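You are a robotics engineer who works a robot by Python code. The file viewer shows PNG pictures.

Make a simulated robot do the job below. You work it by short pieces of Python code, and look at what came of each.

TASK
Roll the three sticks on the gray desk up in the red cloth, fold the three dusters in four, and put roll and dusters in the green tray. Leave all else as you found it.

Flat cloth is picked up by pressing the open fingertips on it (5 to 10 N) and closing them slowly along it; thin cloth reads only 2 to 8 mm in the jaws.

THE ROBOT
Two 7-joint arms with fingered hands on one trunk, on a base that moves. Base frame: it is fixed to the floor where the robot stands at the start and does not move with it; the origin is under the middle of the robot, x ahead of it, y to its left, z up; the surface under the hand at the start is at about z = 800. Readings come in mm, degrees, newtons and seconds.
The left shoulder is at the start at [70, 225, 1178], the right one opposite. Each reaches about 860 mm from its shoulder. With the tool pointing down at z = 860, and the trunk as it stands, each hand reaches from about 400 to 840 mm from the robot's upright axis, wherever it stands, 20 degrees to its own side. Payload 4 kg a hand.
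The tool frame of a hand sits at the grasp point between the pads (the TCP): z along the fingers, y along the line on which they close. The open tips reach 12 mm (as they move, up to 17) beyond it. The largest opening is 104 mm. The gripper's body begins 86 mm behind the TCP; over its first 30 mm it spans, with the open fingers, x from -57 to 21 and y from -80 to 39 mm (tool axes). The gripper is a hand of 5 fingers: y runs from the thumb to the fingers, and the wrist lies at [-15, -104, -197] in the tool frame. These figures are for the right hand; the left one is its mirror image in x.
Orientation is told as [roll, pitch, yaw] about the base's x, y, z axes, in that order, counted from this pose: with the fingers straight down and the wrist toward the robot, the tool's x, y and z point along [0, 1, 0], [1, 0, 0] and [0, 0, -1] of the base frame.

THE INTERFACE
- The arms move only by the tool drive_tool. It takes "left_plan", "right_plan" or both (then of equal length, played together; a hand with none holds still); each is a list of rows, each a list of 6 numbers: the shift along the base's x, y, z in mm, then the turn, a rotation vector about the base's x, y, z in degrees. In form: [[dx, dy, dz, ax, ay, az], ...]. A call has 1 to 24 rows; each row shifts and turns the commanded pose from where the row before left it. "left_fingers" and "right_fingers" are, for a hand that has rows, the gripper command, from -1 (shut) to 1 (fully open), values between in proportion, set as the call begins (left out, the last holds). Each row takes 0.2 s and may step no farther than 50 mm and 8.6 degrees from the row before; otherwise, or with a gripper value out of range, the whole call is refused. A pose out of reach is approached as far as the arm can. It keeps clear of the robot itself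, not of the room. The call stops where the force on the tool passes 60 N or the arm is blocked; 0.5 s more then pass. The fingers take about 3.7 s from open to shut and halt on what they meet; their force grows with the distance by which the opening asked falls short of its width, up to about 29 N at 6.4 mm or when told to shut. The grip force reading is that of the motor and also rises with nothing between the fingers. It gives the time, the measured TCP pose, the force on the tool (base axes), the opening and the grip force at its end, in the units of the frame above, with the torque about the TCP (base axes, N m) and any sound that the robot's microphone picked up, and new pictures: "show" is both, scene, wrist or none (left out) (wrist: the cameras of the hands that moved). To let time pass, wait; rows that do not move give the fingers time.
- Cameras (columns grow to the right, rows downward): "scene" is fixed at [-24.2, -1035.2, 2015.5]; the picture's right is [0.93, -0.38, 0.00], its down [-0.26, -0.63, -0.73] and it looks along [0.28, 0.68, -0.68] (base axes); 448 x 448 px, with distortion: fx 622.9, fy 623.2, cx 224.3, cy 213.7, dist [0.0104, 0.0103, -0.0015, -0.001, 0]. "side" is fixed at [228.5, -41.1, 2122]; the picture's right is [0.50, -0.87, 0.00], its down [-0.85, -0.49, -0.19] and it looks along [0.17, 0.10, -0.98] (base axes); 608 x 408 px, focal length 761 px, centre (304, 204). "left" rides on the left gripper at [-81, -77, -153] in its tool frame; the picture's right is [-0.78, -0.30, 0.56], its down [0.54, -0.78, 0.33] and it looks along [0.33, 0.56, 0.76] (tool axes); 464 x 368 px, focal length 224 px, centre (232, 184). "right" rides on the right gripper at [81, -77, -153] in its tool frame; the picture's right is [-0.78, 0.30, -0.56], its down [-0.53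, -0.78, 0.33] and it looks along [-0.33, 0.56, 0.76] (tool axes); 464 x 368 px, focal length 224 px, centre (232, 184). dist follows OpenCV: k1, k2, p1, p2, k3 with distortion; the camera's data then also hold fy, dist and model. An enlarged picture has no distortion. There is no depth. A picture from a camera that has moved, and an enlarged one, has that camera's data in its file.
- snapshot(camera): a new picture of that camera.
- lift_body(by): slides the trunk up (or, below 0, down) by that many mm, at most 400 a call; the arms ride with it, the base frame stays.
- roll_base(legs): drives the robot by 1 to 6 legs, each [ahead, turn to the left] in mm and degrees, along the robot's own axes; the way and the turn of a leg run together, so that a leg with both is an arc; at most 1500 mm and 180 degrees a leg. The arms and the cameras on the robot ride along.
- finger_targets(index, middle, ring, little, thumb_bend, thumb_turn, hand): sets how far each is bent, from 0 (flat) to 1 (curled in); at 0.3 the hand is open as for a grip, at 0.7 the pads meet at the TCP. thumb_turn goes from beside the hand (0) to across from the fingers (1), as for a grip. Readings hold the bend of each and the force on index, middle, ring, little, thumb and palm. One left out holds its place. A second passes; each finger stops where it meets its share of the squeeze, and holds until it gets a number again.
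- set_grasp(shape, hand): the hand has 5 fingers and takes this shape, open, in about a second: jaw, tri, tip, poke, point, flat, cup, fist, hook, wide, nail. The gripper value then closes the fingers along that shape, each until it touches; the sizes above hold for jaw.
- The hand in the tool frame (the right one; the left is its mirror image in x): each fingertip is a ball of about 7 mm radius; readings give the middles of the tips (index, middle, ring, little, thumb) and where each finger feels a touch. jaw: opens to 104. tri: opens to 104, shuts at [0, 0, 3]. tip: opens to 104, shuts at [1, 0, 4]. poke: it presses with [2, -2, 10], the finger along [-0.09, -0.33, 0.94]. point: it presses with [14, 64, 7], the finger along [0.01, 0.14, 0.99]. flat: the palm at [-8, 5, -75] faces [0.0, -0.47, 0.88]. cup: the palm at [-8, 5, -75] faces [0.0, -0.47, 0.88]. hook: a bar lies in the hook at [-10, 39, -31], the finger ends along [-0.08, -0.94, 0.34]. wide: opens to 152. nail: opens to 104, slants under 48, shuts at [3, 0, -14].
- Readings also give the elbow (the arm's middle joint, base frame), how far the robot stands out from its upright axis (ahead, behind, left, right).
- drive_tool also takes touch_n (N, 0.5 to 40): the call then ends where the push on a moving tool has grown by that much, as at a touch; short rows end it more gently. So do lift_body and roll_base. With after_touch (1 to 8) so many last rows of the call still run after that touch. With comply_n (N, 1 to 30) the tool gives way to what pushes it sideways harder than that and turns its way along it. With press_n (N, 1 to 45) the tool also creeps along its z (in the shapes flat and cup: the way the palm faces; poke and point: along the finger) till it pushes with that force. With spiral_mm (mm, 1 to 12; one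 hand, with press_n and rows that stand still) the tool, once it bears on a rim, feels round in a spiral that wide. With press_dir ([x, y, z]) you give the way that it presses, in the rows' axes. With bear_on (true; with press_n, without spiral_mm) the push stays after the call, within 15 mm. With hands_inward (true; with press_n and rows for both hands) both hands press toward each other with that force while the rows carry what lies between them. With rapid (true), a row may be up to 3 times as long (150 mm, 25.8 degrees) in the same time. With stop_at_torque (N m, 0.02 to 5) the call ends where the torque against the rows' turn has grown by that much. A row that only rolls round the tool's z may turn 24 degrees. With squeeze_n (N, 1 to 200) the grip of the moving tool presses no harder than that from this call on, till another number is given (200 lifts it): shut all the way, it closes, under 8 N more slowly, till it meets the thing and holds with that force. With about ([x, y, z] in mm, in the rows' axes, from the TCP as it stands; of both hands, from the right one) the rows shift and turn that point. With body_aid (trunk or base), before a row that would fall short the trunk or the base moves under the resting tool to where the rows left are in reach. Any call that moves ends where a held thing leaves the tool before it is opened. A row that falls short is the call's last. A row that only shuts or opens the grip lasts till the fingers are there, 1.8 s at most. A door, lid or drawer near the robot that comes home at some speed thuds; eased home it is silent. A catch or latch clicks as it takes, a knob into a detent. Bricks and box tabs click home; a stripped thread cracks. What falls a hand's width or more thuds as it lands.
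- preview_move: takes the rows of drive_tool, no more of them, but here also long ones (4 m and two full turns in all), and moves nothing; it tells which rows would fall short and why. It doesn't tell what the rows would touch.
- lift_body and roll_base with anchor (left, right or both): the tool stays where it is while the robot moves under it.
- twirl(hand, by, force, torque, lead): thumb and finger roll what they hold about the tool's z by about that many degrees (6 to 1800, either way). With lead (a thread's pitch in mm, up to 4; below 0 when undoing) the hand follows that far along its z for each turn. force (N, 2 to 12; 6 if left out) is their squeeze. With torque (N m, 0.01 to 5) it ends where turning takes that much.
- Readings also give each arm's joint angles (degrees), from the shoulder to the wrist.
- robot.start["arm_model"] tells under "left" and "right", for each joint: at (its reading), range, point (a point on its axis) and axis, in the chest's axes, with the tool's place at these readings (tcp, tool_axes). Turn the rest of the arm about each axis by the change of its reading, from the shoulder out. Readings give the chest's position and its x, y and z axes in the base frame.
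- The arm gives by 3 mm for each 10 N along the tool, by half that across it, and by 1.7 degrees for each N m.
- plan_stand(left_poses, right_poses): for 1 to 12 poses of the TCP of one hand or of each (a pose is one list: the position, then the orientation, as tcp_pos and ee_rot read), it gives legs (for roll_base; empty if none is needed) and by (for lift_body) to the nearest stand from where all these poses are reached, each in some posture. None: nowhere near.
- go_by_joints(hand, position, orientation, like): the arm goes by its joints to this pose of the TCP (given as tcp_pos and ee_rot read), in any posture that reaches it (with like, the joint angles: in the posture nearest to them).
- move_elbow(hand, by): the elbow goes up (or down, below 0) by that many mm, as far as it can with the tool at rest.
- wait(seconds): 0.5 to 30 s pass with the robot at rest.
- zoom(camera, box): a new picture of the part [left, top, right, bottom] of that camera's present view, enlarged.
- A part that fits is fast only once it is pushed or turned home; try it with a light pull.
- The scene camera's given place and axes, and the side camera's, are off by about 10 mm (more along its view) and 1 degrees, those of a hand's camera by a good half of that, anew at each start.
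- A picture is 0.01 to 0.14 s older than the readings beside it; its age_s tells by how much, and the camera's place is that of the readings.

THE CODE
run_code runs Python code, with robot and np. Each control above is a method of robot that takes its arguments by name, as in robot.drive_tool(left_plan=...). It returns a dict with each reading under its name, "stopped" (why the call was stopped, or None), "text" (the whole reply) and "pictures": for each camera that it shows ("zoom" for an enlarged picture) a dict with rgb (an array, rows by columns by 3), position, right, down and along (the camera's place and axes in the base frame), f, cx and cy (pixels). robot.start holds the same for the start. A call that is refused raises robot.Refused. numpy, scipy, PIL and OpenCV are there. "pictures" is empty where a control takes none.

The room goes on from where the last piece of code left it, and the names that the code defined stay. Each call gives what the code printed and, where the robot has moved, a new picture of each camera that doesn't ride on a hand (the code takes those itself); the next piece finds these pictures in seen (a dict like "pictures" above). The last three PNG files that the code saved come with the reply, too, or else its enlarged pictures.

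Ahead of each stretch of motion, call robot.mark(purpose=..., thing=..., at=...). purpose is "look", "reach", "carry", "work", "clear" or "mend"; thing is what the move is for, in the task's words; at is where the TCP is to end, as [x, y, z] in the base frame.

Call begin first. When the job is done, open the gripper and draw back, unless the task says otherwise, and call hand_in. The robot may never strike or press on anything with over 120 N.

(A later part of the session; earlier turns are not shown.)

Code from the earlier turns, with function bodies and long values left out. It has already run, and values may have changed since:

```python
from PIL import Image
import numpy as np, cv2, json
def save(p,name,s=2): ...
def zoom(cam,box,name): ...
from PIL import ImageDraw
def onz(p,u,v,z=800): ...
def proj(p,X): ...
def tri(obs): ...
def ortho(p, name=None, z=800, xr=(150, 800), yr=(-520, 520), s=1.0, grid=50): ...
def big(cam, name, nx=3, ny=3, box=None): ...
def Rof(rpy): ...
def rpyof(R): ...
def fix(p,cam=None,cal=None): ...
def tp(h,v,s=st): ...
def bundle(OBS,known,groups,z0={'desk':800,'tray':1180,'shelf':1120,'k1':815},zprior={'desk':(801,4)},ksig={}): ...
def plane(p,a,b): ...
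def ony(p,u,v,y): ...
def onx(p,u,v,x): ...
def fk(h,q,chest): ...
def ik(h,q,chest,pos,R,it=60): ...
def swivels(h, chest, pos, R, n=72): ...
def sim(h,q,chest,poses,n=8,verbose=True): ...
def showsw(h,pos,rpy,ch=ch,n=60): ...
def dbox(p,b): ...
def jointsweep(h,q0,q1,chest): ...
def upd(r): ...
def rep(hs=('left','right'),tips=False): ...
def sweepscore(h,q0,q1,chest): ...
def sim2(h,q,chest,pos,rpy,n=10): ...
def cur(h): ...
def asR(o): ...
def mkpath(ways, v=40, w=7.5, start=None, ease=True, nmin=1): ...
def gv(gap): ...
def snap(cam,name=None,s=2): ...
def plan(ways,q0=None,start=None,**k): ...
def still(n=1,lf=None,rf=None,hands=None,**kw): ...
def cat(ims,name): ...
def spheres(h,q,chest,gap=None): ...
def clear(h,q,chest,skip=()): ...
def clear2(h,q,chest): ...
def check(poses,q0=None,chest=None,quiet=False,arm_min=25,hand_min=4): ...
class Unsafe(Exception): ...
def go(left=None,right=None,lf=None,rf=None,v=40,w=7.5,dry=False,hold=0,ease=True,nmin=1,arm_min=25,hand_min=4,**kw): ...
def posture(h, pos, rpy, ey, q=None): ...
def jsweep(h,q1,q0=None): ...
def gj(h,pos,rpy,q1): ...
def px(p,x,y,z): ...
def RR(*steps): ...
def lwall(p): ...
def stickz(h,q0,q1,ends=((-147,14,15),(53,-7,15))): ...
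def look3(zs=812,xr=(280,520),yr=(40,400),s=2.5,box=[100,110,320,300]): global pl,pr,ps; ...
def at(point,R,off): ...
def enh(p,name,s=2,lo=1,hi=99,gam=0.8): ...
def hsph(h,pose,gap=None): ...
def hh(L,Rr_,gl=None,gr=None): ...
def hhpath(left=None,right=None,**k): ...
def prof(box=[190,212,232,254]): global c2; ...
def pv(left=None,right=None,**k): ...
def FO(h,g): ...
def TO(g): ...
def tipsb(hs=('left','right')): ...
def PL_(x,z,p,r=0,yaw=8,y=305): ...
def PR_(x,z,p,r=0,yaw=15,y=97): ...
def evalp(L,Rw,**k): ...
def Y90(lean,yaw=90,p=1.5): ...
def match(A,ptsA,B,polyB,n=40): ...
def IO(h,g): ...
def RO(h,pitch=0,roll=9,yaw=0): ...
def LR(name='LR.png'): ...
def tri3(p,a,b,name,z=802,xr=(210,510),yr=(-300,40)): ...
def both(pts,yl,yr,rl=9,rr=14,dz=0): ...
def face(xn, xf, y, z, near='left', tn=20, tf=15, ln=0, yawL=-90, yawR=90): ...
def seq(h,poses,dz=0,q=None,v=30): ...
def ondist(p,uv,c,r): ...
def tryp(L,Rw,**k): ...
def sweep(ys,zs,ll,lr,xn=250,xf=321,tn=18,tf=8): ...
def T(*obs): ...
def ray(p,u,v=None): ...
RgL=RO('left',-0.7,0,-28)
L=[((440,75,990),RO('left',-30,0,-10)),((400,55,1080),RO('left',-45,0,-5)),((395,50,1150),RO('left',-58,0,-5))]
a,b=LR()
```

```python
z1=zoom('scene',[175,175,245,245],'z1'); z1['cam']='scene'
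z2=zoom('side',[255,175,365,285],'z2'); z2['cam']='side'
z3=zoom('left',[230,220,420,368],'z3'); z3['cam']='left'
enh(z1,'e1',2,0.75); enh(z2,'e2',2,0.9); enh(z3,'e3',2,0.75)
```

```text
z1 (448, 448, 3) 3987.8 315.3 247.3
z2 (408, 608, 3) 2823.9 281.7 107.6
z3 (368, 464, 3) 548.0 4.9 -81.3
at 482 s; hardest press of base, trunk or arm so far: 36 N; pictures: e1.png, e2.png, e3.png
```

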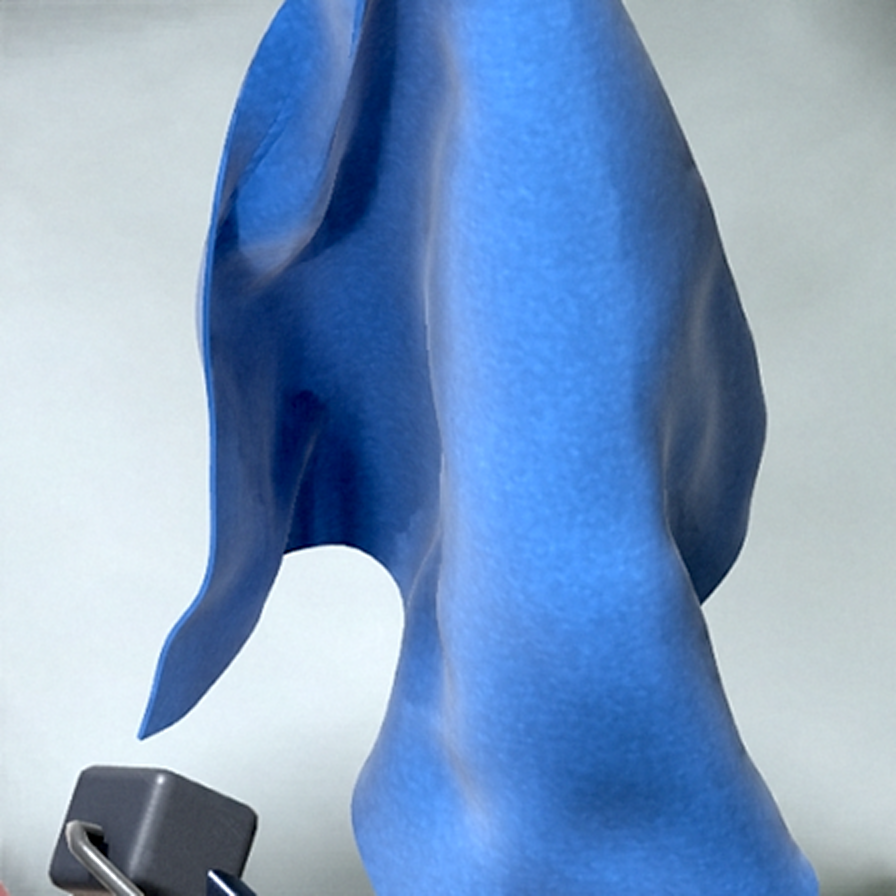

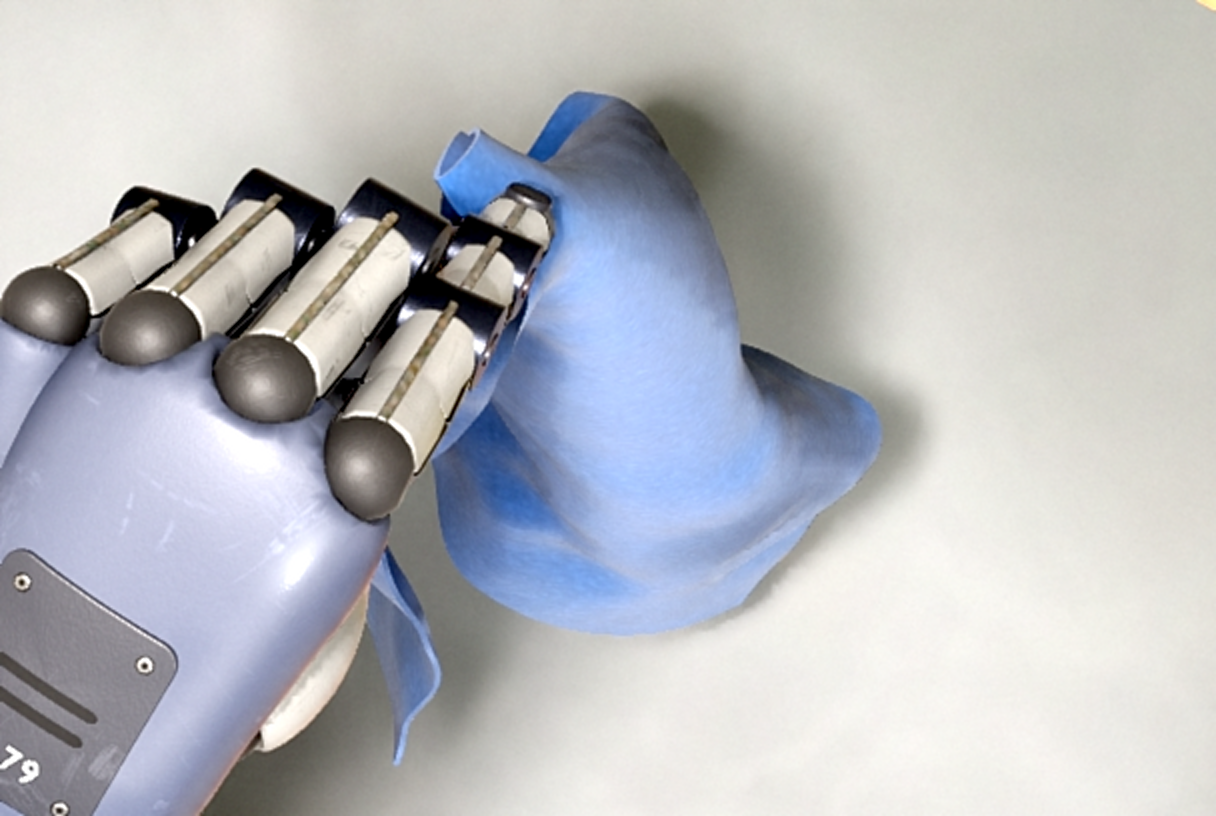

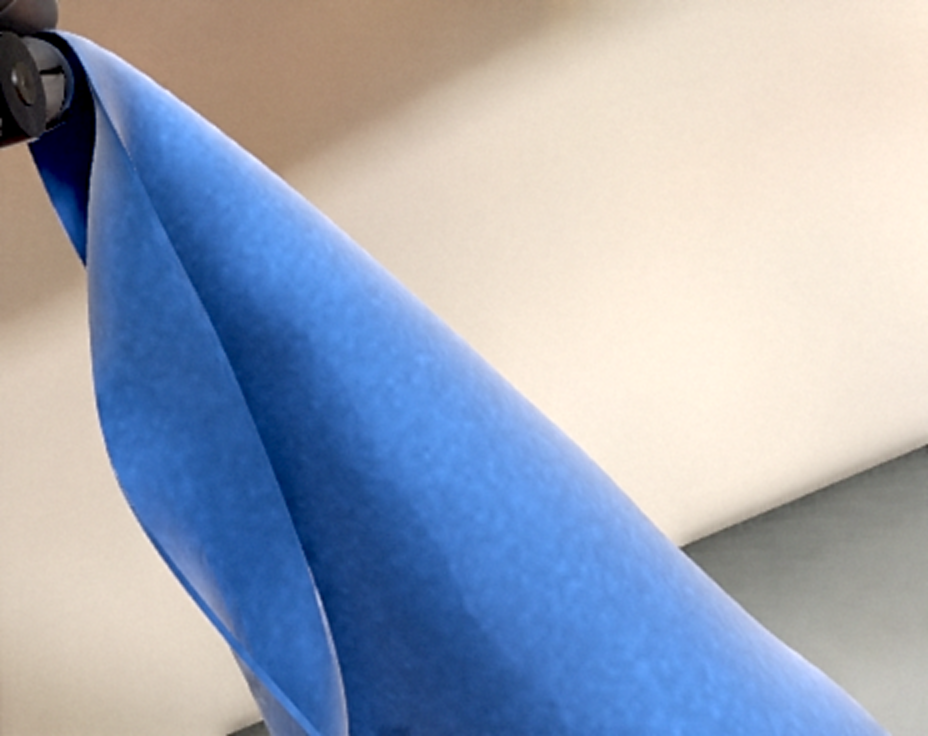

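```python
print('C1',T((z1,(141/2,739/2)),(z2,(398/2,764/2))))
print('long edge'); match(fix(z1),[(152/2,690/2),(168/2,635/2),(200/2,595/2),(212/2,540/2),(211/2,450/2)],fix(z2),np.array([(398,764),(412,715),(438,678),(425,630),(405,590),(386,550)])/2)
print('low edge'); match(fix(z1),[(180/2,718/2),(215/2,680/2),(255/2,628/2)],fix(z2),np.array([(398,764),(393,720),(385,680),(368,625)])/2)
print('bottom',T((b,(122,304)),(z2,(742/2,602/2))))
```

```text
C1 (array([326.1,  33.5, 942.3]), [0.1, 0.1])
long edge
(76.0, 345.0) [202. 372.] [329.3  33.8 954.1] [0.0, 0.0]
(84.0, 317.5) [205. 359.] [333.4  34.1 966.8] [0.0, 0.0]
(100.0, 297.5) [215. 344.] [340.   33.  975.8] [0.1, 0.1]
(106.0, 270.0) [217. 332.] [343.5  34.1 987.9] [0.0, 0.0]
(105.5, 225.0) [214. 319.] [ 345.    36.2 1008.8] [0.0, 0.0]
low edge
(90.0, 359.0) [194. 350.] [337.5  42.4 935.9] [0.0, 0.0]
(107.5, 340.0) [184. 314.] [349.1  54.  931.7] [0.0, 0.0]
(127.5, 314.0) [184. 312.] [352.6  52.1 945. ] [4.6, 4.6]
bottom (array([402.4,  -9.1, 852. ]), [1.7, 1.7])
at 482 s; hardest press of base, trunk or arm so far: 36 N; pictures: none, as the robot has not moved
```

```python
P=np.array([342,42,954.])
for roll,yaw in ((75,-45),(60,-45),(60,-35),(50,-40)):
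    Rg=RO('right',3,roll,yaw); zt=Rg[:,2]; tcp=P-3.5*zt
    Rw=[((330,-110,950),RO('right',-5,roll*0.55,yaw*0.45)),(tcp-70*zt,Rg),(tcp,Rg)]
    print(roll,yaw,np.round(zt,2),hh(cur('left'),(tcp,Rg),0,44),hh(cur('left'),(tcp-70*zt,Rg),0,44),tryp(None,Rw)); seq('right',Rw)
```

```text
75 -45 [ 0.7  0.7 -0.3] (30, 15, 15) (39, 15, 15) every row is in reach
   right [ 330 -110  950] q [ 42.  57. -69. 135.   7. -62. 118.] elb [  62. -493. 1079.] err 0.0 mg 9 arm 224 ('fore0.8', 'shelf') hand 148 ('hand12', 'shelf')
   right [293.  -9. 973.] q [ 18.  29. -71. 132. -44. -79. 152.] elb [  26. -369.  938.] err 0.0 mg 7 arm 128 ('fore0.0', 'table') hand 140 ('hand8', 'desk')
   right [340.  40. 955.] q [ 23.  20. -70. 119. -42. -75. 153.] elb [  56. -320.  929.] err 0.0 mg 14 arm 123 ('fore0.0', 'table') hand 121 ('hand8', 'desk')
60 -45 [ 0.6  0.6 -0.5] (12, 13, 15) (-23, 15, 15) every row is in reach
   right [ 330 -110  950] q [ 48.  53. -72. 135.  13. -73. 112.] elb [  89. -479. 1081.] err 0.0 mg 9 arm 223 ('fore0.8', 'shelf') hand 148 ('hand12', 'shelf')
   right [298.  -4. 991.] q [ 35.  25. -75. 136. -22. -99. 141.] elb [ 107. -350.  970.] err 0.0 mg 6 arm 136 ('fore0.0', 'desk') hand 177 ('hand10', 'desk')
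   right [340.  40. 956.] q [ 36.  19. -76. 122. -22. -92. 144.] elb [ 119. -314.  964.] err 0.0 mg 10 arm 125 ('fore0.0', 'desk') hand 146 ('hand8', 'desk')
60 -35 [ 0.5  0.7 -0.5] (3, 15, 15) (-20, 15, 15) every row is in reach
   right [ 330 -110  950] q [ 48.  56. -72. 135.  16. -66. 109.] elb [  83. -487. 1090.] err 0.0 mg 9 arm 224 ('fore0.8', 'shelf') hand 148 ('hand12', 'shelf')
   right [307. -11. 991.] q [ 35.  34. -70. 138. -13. -84. 138.] elb [  96. -396.  990.] err 0.0 mg 6 arm 168 ('fore0.0', 'desk') hand 177 ('hand10', 'desk')
   right [340.  39. 956.] q [ 36.  25. -73. 124. -16. -79. 139.] elb [ 112. -348.  973.] err 0.0 mg 9 arm 136 ('fore0.0', 'desk') hand 146 ('hand8', 'desk')
50 -40 [ 0.5  0.6 -0.6] (-10, 13, 15) (-31, 15, 15) every row is in reach
   right [ 330 -110  950] q [ 51.  52. -73. 135.  18. -77. 108.] elb [ 104. -472. 1086.] err 0.0 mg 9 arm 224 ('fore0.8', 'shelf') hand 148 ('hand12', 'shelf')
   right [ 308.   -3. 1001.] q [  45.   26.  -73.  136.   -3. -103.  135.] elb [ 148. -350. 1006.] err 0.0 mg 7 arm 155 ('fore0.0', 'desk') hand 181 ('hand10', 'desk')
   right [340.  40. 956.] q [ 44.  20. -76. 123.  -7. -95. 138.] elb [ 152. -319.  994.] err 0.0 mg 10 arm 142 ('fore0.0', 'desk') hand 161 ('hand8', 'desk')
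at 482 s; hardest press of base, trunk or arm so far: 36 N; pictures: scene, side
```

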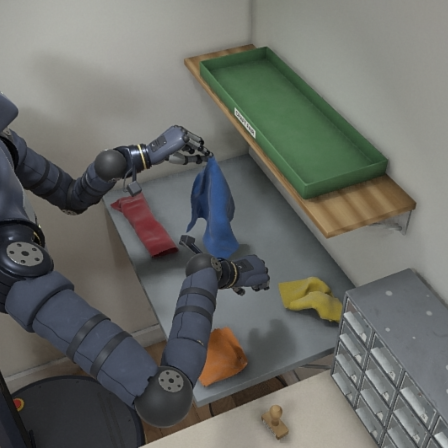

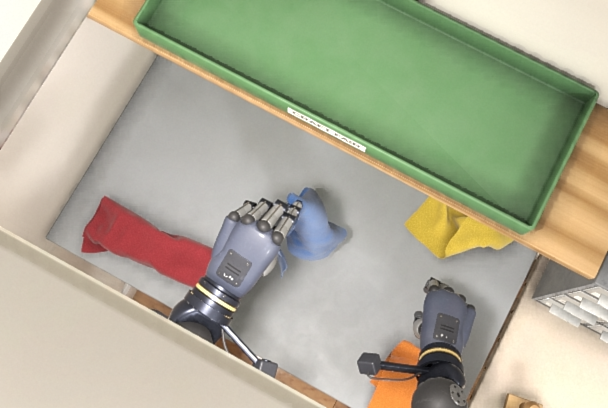

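```python
Rg=RO('right',3,82,-42); zt=Rg[:,2]; tcp=P-3.5*zt
Rw=[((345,-130,935),RO('right',-5,58,-16)),(tcp-55*zt,Rg)]
Ls=[cur('left')]*2
e=evalp(Ls,Rw); print(e,tryp(None,Rw))
if e['hh'][0]>=12:
    robot.mark(purpose='reach',thing='blue duster: second corner',at=tcp.round().tolist())
    upd(robot.set_grasp(shape='tri',hand='right'))
    go(right=Rw,rf=gv(44),v=36)
    rep(tips=True); tipsb(['right'])
    a,b=LR(); a['cam']='left'; b['cam']='right'
    z1=zoom('scene',[165,175,245,255],'z1'); z1['cam']='scene'
    z2=zoom('side',[255,215,345,305],'z2'); z2['cam']='side'
```

```text
{'left': (92, 74, 284, 10, np.float64(0.0)), 'right': (99, 118, -324, 15, np.float64(0.0)), 'hh': (63, 15, 15)} every row is in reach
t 487.2 stopped None chest [-141.5, -0.1, 1219.1]
left [394.8, 49.7, 1150.0] [-0.1, -57.9, -4.7] F [0.6, 0.0, -1.5] gap 0.0 grip 17.6 ff [0.0, 0.0, 0.1, 0.0, 0.0, 0.1] 
   q [28.9, 12.8, -42.6, 133.8, -31.1, -72.2, 40.0] elbow [99.0, 284.0, 942.0] clear 74 ('hand1', 'shelf')
   tips [[-2.1, 4.3, 4.1], [7.7, -2.8, -59.0], [25.3, -5.1, -66.3], [36.9, -4.9, -69.7], [0.7, -8.3, 3.0]] bend [0.7, 1.0, 1.0, 1.0, 0.7, 1.0]
right [302.6, -1.4, 961.6] [82.0, 3.0, -42.2] F [-1.1, -1.3, 5.1] gap 43.8 grip 0.1 ff [0.0, 0.0, 0.0, 0.1, 0.1, 0.0] 
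   q [-4.5, 19.6, -49.5, 126.2, -53.0, -50.5, 146.0] elbow [-84.0, -322.0, 903.0] clear 99 ('fore0.0', 'table')
   tips [[8.8, 29.0, 3.9], [-8.9, 29.0, 3.7], [-24.7, -7.5, -55.0], [-37.3, -7.8, -61.6], [-0.1, -29.8, 3.2]] bend [0.53, 0.53, 0.95, 0.96, 0.54, 1.0]
right [[327.8, -17.4, 968.2], [325.3, -18.7, 950.8], [257.5, -38.7, 945.2], [251.3, -44.2, 933.7], [282.7, 20.9, 962.6]]
z1 (448, 448, 3) 3488.3 331.9 216.6
z2 (408, 608, 3) 3451.4 322.1 -49.9
at 489 s; hardest press of base, trunk or arm so far: 36 N; pictures: scene, side, LR.png, z1.png, z2.png
```

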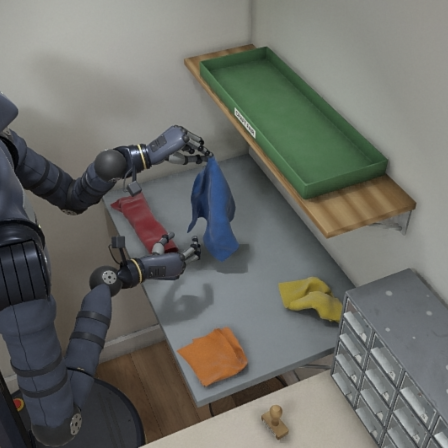

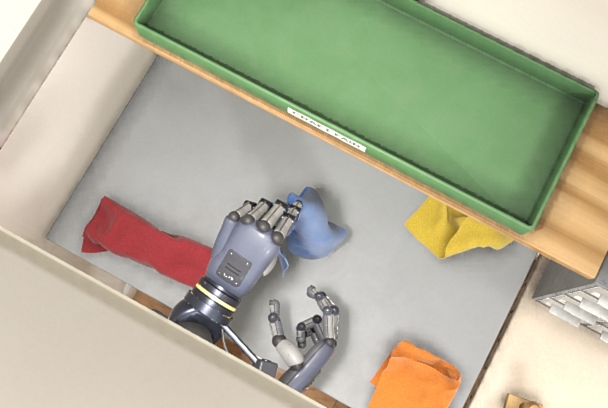

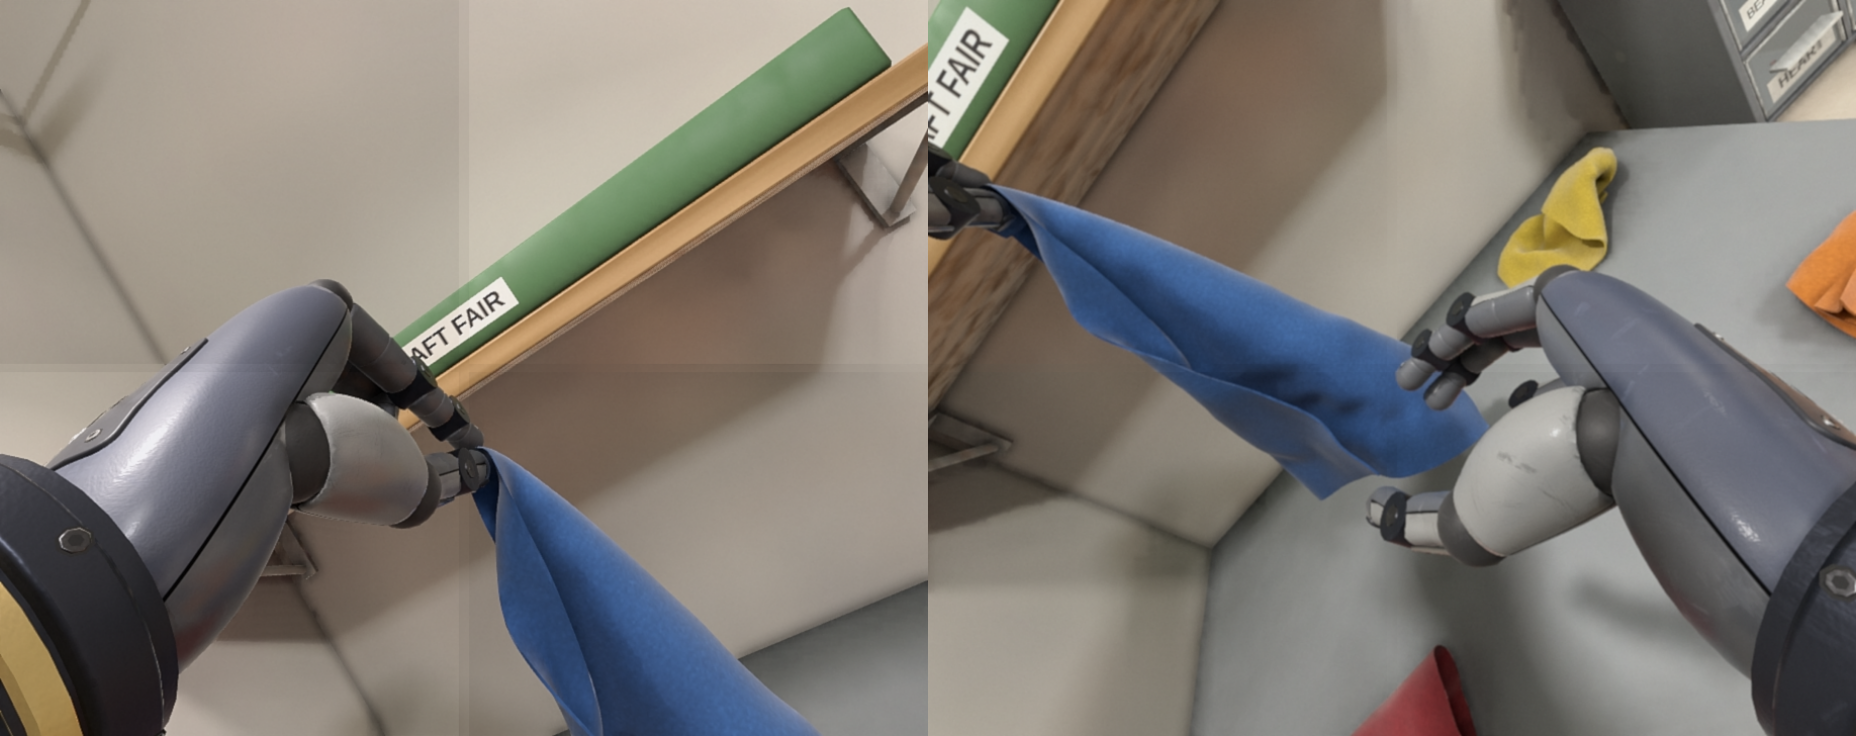

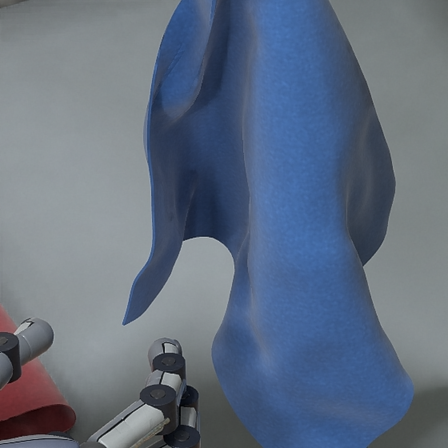

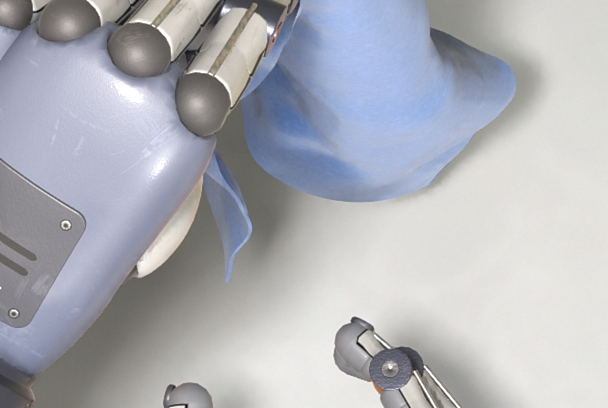

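```python
zb=zoom('right',[100,155,245,270],'zb'); zb['cam']='right'
print(T((z1,(124,324)),(z2,(227,283)),(b,(394,498))))
fb=fix(zb)
pts={'C1':(326,33.5,942),'l1':(333.4,34,967),'l2':(340,33,976),'l3':(345,36,1009),'v1':(337.5,42.4,936),'v2':(349,54,932),'P':tuple(P)}
I=Image.fromarray(np.asarray(zb['rgb'])).resize((928,736),Image.BICUBIC); d=ImageDraw.Draw(I)
for k,v in pts.items():
    u=proj(fb,np.array(v,float))*2; d.ellipse([u[0]-3,u[1]-3,u[0]+3,u[1]+3],fill=(255,0,0)); d.text((u[0]+5,u[1]),k,fill=(255,255,0))
I.save('ov.png')
```

```text
zb (368, 464, 3) 718.0 422.4 92.8
(array([325.2,  37.4, 954.5]), [12.6, 6.2, 17.9])
at 489 s; hardest press of base, trunk or arm so far: 36 N; pictures: zb.png, ov.png
```

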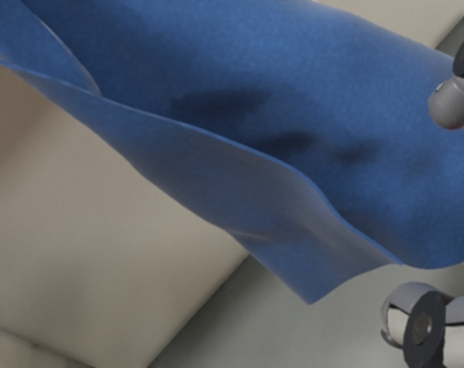

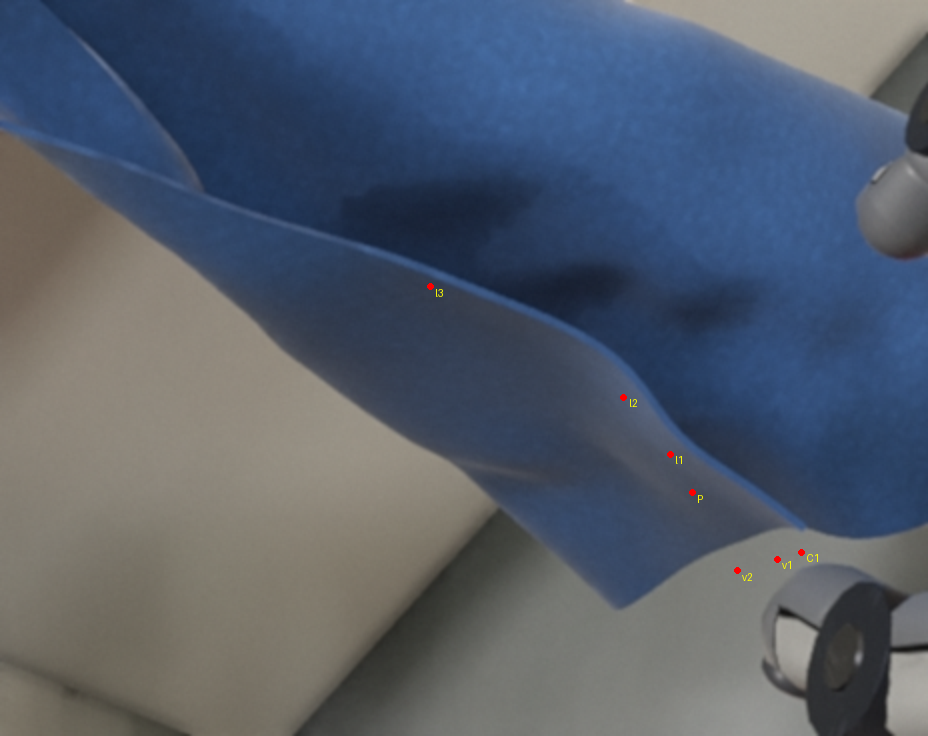

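```python
c1=T((z1,(124,324)),(z2,(227,283)),(zb,(402,264))); print(c1)
P2=c1[0]+np.array([15.5,8.5,12]); tcp=P2-3.5*zt; print(tcp)
go(right=[(tcp,Rg)],v=18)
rep(['right']); tipsb(['right'])
zb=zoom('right',[150,155,295,290],'zb'); zb['cam']='right'
z1=zoom('scene',[165,175,245,255],'z1'); z1['cam']='scene'
z2=zoom('side',[255,215,345,305],'z2'); z2['cam']='side'
```

```text
(array([328.2,  31.5, 943.1]), [0.3, 0.8, 0.6])
[341.4  37.4 955.6]
t 490.1 stopped None chest [-141.5, 0.2, 1219.1]
right [341.9, 38.0, 956.3] [82.0, 3.0, -42.0] F [-1.5, -1.8, 6.1] gap 43.8 grip 0.2 ff [0.0, 0.0, 0.0, 0.0, 0.0, 0.0] 
   q [2.2, 12.3, -50.4, 117.0, -51.5, -50.1, 144.9] elbow [-47.0, -280.0, 894.0] clear 107 ('fore0.0', 'table')
right [[367.1, 22.1, 962.9], [364.7, 20.8, 945.5], [296.9, 0.6, 939.9], [290.7, -5.0, 928.4], [321.9, 60.3, 957.3]]
zb (368, 464, 3) 611.6 257.9 79.1
z1 (448, 448, 3) 3488.3 331.9 216.6
z2 (408, 608, 3) 3451.4 322.1 -49.9
at 491 s; hardest press of base, trunk or arm so far: 36 N; pictures: scene, side, zb.png, z1.png, z2.png
```

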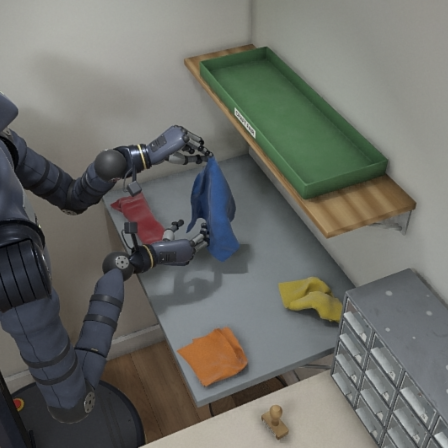

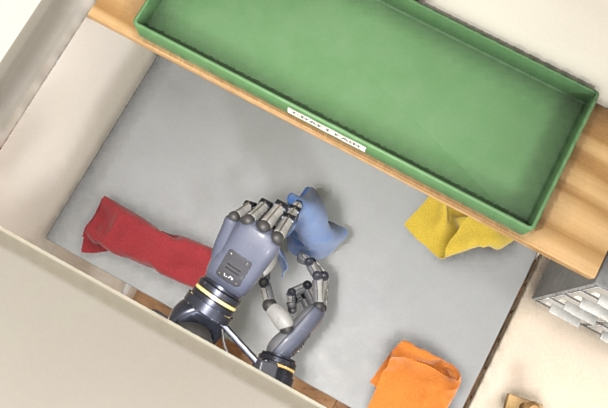

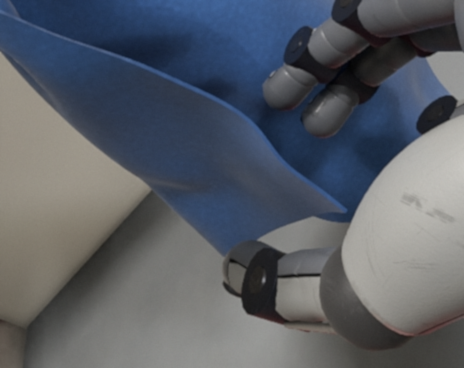

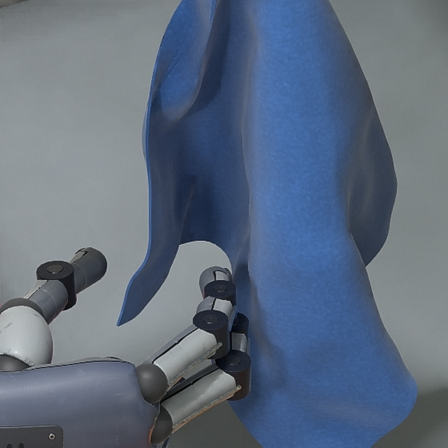

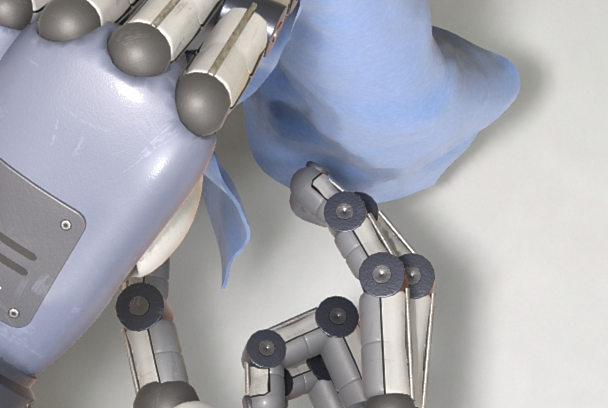

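```python
still(8,rf=-1,squeeze_n=14)
rep(tips=True); tipsb(['right'])
zb=zoom('right',[150,155,295,290],'zb'); zb['cam']='right'
z2=zoom('side',[255,215,345,305],'z2'); z2['cam']='side'
```

```text
{'left_mean force': [0.45, 0.16, -1.34], 'right_mean force': [-1.45, -1.9, 6.14], 'hardest press of base, trunk or arm so far': '36 N', 'stops so far': 2}
t 494.9 stopped None chest [-141.4, 0.1, 1219.1]
left [394.9, 49.9, 1149.9] [-0.2, -57.9, -4.7] F [0.5, 0.2, -1.3] gap 0.0 grip 17.9 ff [0.0, 0.1, 0.0, 0.0, 0.1, 0.0] 
   q [28.9, 12.8, -42.6, 133.8, -31.1, -72.2, 40.0] elbow [99.0, 285.0, 942.0] clear 74 ('hand1', 'shelf')
   tips [[-2.1, 4.3, 4.1], [7.7, -2.8, -59.0], [25.3, -5.1, -66.3], [36.9, -4.9, -69.7], [0.7, -8.3, 3.0]] bend [0.7, 1.0, 1.0, 1.0, 0.7, 1.0]
right [341.9, 37.6, 956.2] [82.0, 2.9, -42.0] F [-1.5, -1.9, 6.1] gap 0.0 grip 14.4 ff [0.0, 0.0, 0.1, 0.1, 0.0, 0.0] 
   q [2.2, 12.3, -50.3, 117.0, -51.5, -50.1, 144.9] elbow [-47.0, -280.0, 894.0] clear 107 ('fore0.0', 'table')
   tips [[10.9, 3.7, 5.0], [-6.9, 7.0, 4.8], [-25.7, -5.0, -64.4], [-36.9, -6.0, -70.4], [1.0, -6.1, 4.9]] bend [0.69, 0.69, 1.0, 1.0, 0.7, 1.0]
right [[349.4, 39.6, 966.1], [349.4, 36.0, 948.4], [292.5, -8.6, 940.0], [286.4, -13.1, 929.8], [340.7, 45.4, 956.8]]
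zb (368, 464, 3) 611.6 257.9 79.1
z2 (408, 608, 3) 3451.4 322.1 -49.9
at 496 s; hardest press of base, trunk or arm so far: 36 N; pictures: scene, side, zb.png, z2.png
```

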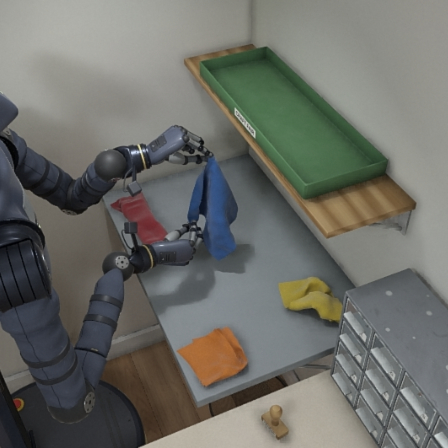

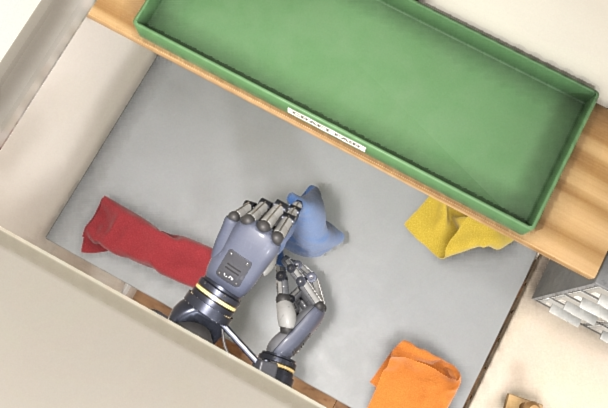

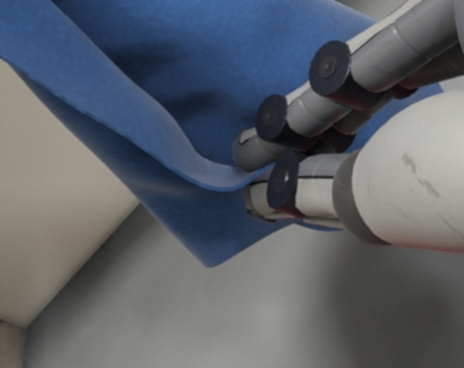

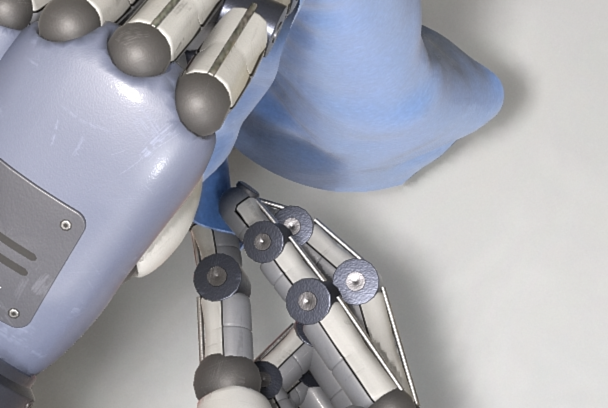

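```python
robot.mark(purpose='work',thing='blue duster: spread it between the hands',at=[335,-125,1078])
L=[((380,62,1138),RO('left',-52,3,-4)),((355,74,1110),RO('left',-44,8,-2)),((335,78,1078),RO('left',-36,12,0))]
Rw=[((335,-35,975),RO('right',-8,68,-30)),((333,-105,1028),RO('right',-22,48,-14)),((335,-126,1078),RO('right',-34,30,0))]
print([round(np.linalg.norm(np.array(l[0])-r[0])) for l,r in zip(L,Rw)])
print(evalp(L,Rw),tryp(L,Rw)); seq('left',L); seq('right',Rw)
```

```text
[195, 198, 204]
{'left': (71, 77, 305, 0, np.float64(4.0)), 'right': (102, 119, -303, 0, np.float64(0.0)), 'hh': (44, 15, 15)} left hand would fall short: row 11 (row 11: joint 4 at its end (1 is at the shoulder); short by 7.0 mm and 1.0 degrees; the last pose is in reach with the trunk moved by 50.0 mm; with body_aid the rob
   left [ 380   62 1138] q [ 28.  14. -40. 138. -23. -77.  38.] elb [ 94. 293. 941.] err 0.0 mg 6 arm 83 ('fore0.0', 'lwall') hand 91 ('hand2', 'shelf')
   left [ 355   74 1110] q [ 24.  16. -36. 142. -15. -82.  38.] elb [ 76. 304. 934.] err 0.0 mg 2 arm 72 ('fore0.0', 'lwall') hand 107 ('hand2', 'shelf')
   left [ 335   78 1078] q [ 18.  12. -32. 143. -11. -85.  35.] elb [ 47. 284. 916.] err 4.6 mg 1 arm 71 ('fore0.0', 'lwall') hand 127 ('hand5', 'shelf')
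   right [335 -35 975] q [ 10.  35. -49. 130. -26. -51. 126.] elb [  -9. -403.  948.] err 0.0 mg 14 arm 102 ('fore0.0', 'table') hand 121 ('hand8', 'desk')
   right [ 333 -105 1028] q [ 27.  59. -50. 140.  -2. -50. 108.] elb [  22. -499. 1061.] err 0.0 mg 4 arm 151 ('fore0.0', 'table') hand 157 ('hand7', 'shelf')
   right [ 335 -126 1078] q [ 40.  66. -52. 144.   8. -51.  91.] elb [  34. -519. 1111.] err 0.0 mg 0 arm 260 ('fore0.0', 'table') hand 133 ('hand5', 'shelf')
at 496 s; hardest press of base, trunk or arm so far: 36 N; pictures: scene, side
```

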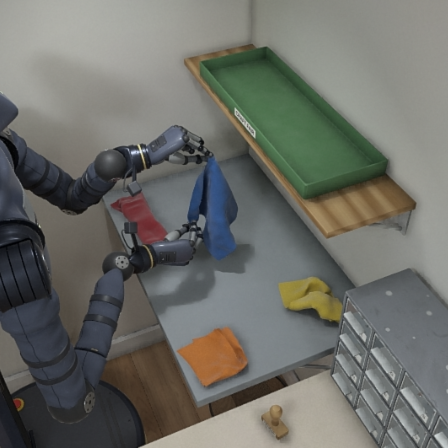

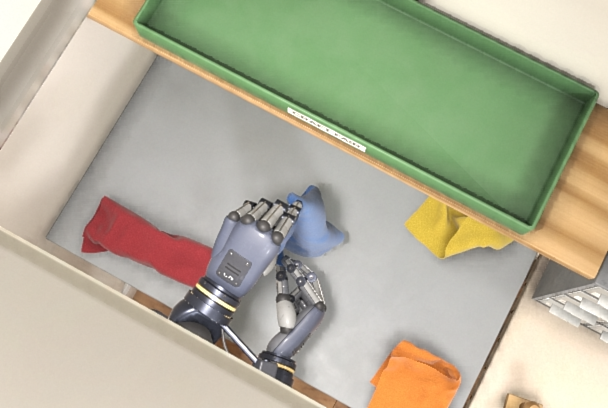

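```python
L=[((388,60,1138),RO('left',-50,3,-4)),((372,72,1108),RO('left',-38,6,-2)),((358,78,1072),RO('left',-24,10,0))]
Rw=[((345,-35,975),RO('right',-6,68,-30)),((352,-103,1025),RO('right',-15,48,-14)),((358,-126,1072),RO('right',-22,28,0))]
print([round(np.linalg.norm(np.array(l[0])-r[0])) for l,r in zip(L,Rw)])
e=evalp(L,Rw); t=tryp(L,Rw); print(e,t); seq('left',L); seq('right',Rw)
if 'every' in t:
    go(left=L,right=Rw,v=20,w=5.5)
    rep(tips=True); tipsb(['left','right'])
    a,b=LR(); a['cam']='left'; b['cam']='right'
    q=big('scene','sc',2,2,[150,140,330,330]); q['cam']='scene'
```

```text
[194, 195, 204]
{'left': (89, 75, 287, 6, np.float64(0.0)), 'right': (102, 107, -306, 7, np.float64(0.0)), 'hh': (45, 15, 15)} every row is in reach
   left [ 388   60 1138] q [ 30.  13. -39. 136. -20. -79.  37.] elb [104. 288. 946.] err 0.0 mg 8 arm 89 ('fore0.0', 'lwall') hand 79 ('hand1', 'shelf')
   left [ 372   72 1108] q [ 30.  12. -34. 138. -11. -90.  35.] elb [104. 283. 945.] err 0.0 mg 6 arm 90 ('fore0.0', 'lwall') hand 90 ('hand2', 'shelf')
   left [ 358   78 1072] q [  29.   10.  -29.  137.   -1. -100.   35.] elb [103. 272. 942.] err 0.0 mg 6 arm 96 ('fore0.0', 'lwall') hand 99 ('hand5', 'shelf')
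   right [345 -35 975] q [ 12.  35. -49. 129. -22. -51. 126.] elb [   0. -402.  949.] err 0.0 mg 15 arm 102 ('fore0.0', 'table') hand 121 ('hand8', 'desk')
   right [ 352 -103 1025] q [ 33.  57. -51. 136.  11. -51. 105.] elb [  44. -495. 1067.] err 0.0 mg 8 arm 153 ('fore0.0', 'table') hand 137 ('hand7', 'shelf')
   right [ 358 -126 1072] q [ 52.  62. -55. 137.  30. -58.  83.] elb [  71. -507. 1123.] err 0.0 mg 7 arm 264 ('fore0.5', 'desk') hand 107 ('hand8', 'shelf')
t 499.4 stopped None chest [-141.2, 0.0, 1219.5]
left [357.6, 78.0, 1072.0] [-10.1, -23.8, 0.0] F [-0.3, -0.5, -0.3] gap 0.0 grip 17.6 ff [0.0, 0.0, 0.1, 0.0, 0.1, 0.0] 
   q [30.9, 13.0, -30.9, 136.7, 1.5, -99.8, 39.2] elbow [110.0, 289.0, 951.0] clear 87 ('fore0.0', 'lwall')
   tips [[-2.1, 4.3, 4.1], [7.7, -2.8, -59.0], [25.3, -5.1, -66.3], [36.9, -4.9, -69.7], [1.1, -9.5, 3.5]] bend [0.7, 1.0, 1.0, 1.0, 0.7, 1.0]
right [358.3, -126.6, 1071.5] [27.6, -21.9, 0.1] F [0.0, 0.9, 1.8] gap 0.0 grip 14.1 ff [0.1, 0.1, 0.1, 0.1, 0.0, 0.0] 
   q [52.5, 61.6, -55.4, 137.0, 30.4, -57.8, 82.5] elbow [71.0, -508.0, 1124.0] clear 107 ('hand8', 'shelf')
   tips [[10.9, 3.7, 5.0], [-6.9, 7.0, 4.8], [-24.8, -4.6, -65.4], [-36.9, -6.0, -70.4], [0.7, -6.4, 4.3]] bend [0.69, 0.69, 1.0, 1.0, 0.7, 1.0]
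left [[363.0, 75.2, 1070.4], [332.1, 95.9, 1122.8], [328.4, 114.5, 1125.6], [328.0, 126.6, 1126.9], [350.4, 78.5, 1064.8]]
right [[361.5, -114.6, 1073.5], [367.6, -130.5, 1067.2], [336.8, -178.9, 1112.9], [336.0, -192.0, 1111.3], [353.7, -124.0, 1065.9]]
at 501 s; hardest press of base, trunk or arm so far: 36 N; pictures: scene, side, LR.png, sc.png
```

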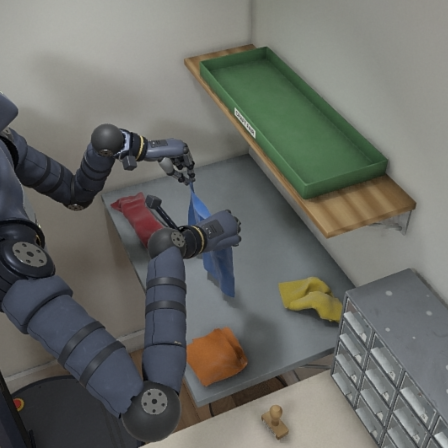

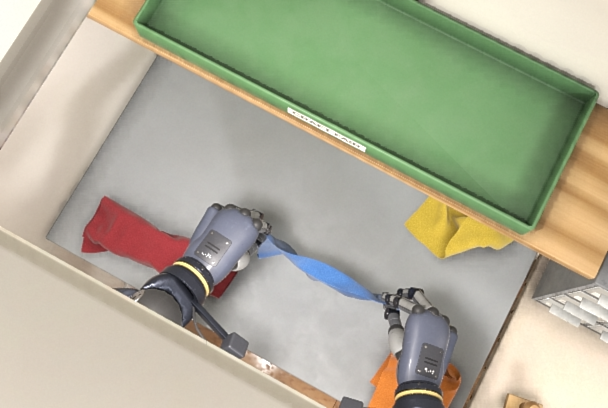

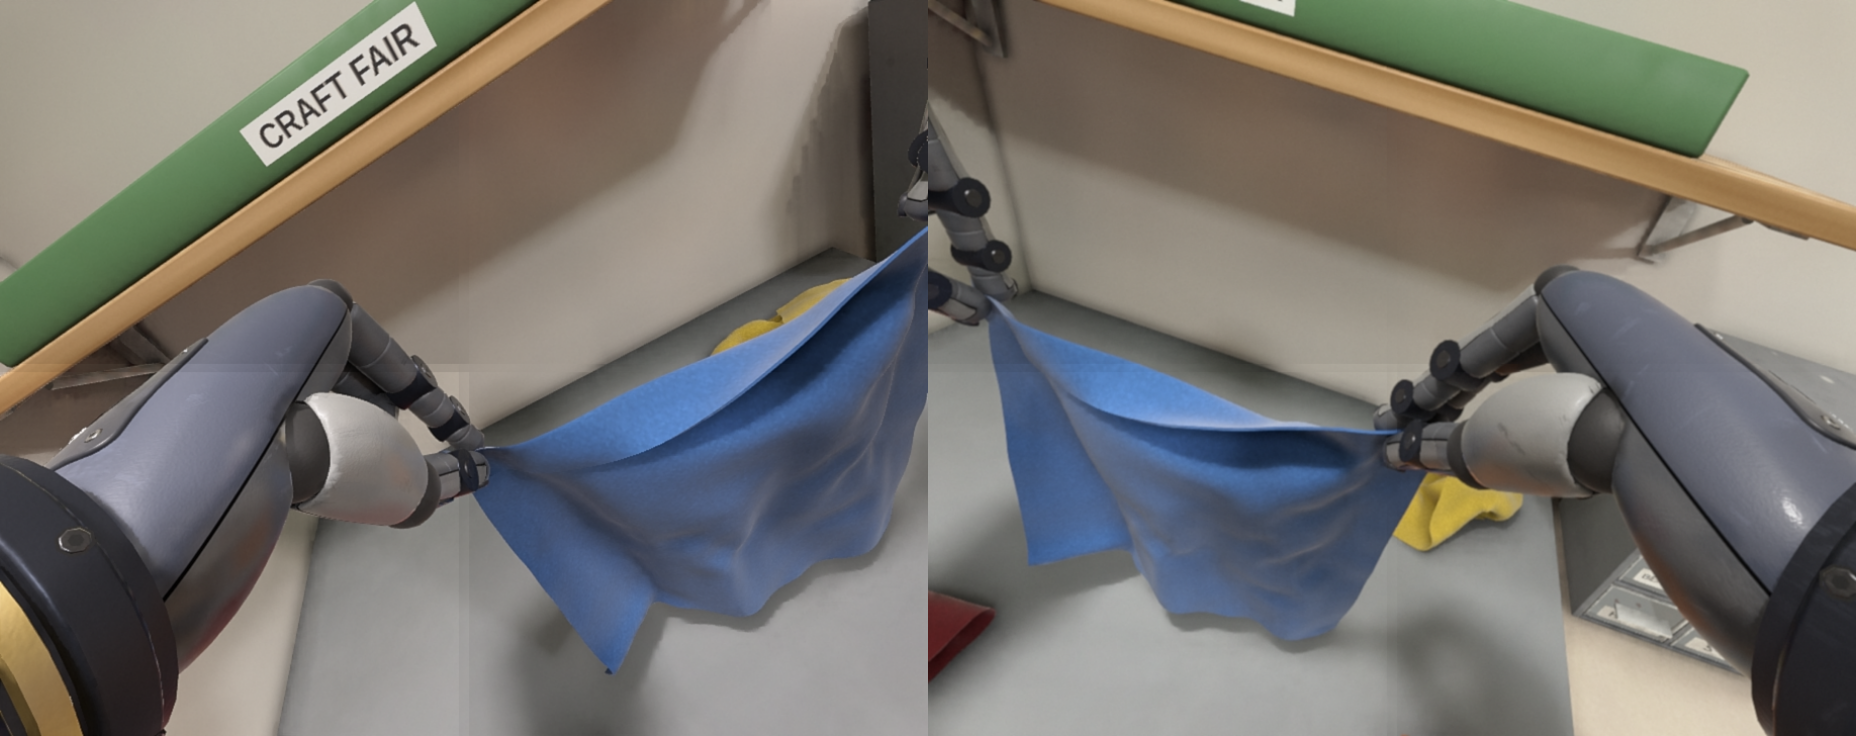

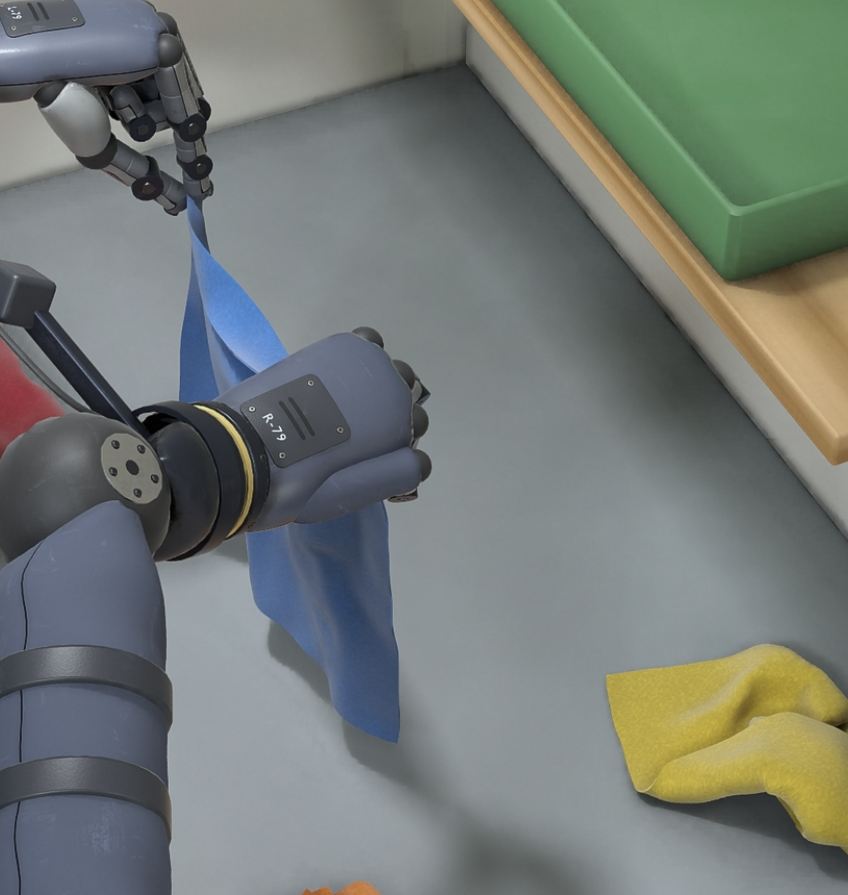

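```python
print('BL',T((a,(611,673)),(b,(102,564))))
print('BR',T((q,(398,742)),(b,(395,634))), T((q,(398,742)),(a,(880,545))))
print('mid bottom',T((a,(753,614)),(b,(245,613))))
p=big('side','sd',2,2,[230,200,430,340]); p['cam']='side'
```

```text
BL (array([344.1,  90.4, 861.4]), [0.5, 0.5])
BR (array([ 390.4, -114. ,  822. ]), [2.7, 2.7]) (array([ 388.6, -106. ,  809.3]), [8.5, 8.5])
mid bottom (array([357.2,  -6.7, 836.5]), [0.6, 0.6])
at 501 s; hardest press of base, trunk or arm so far: 36 N; pictures: sd.png
```

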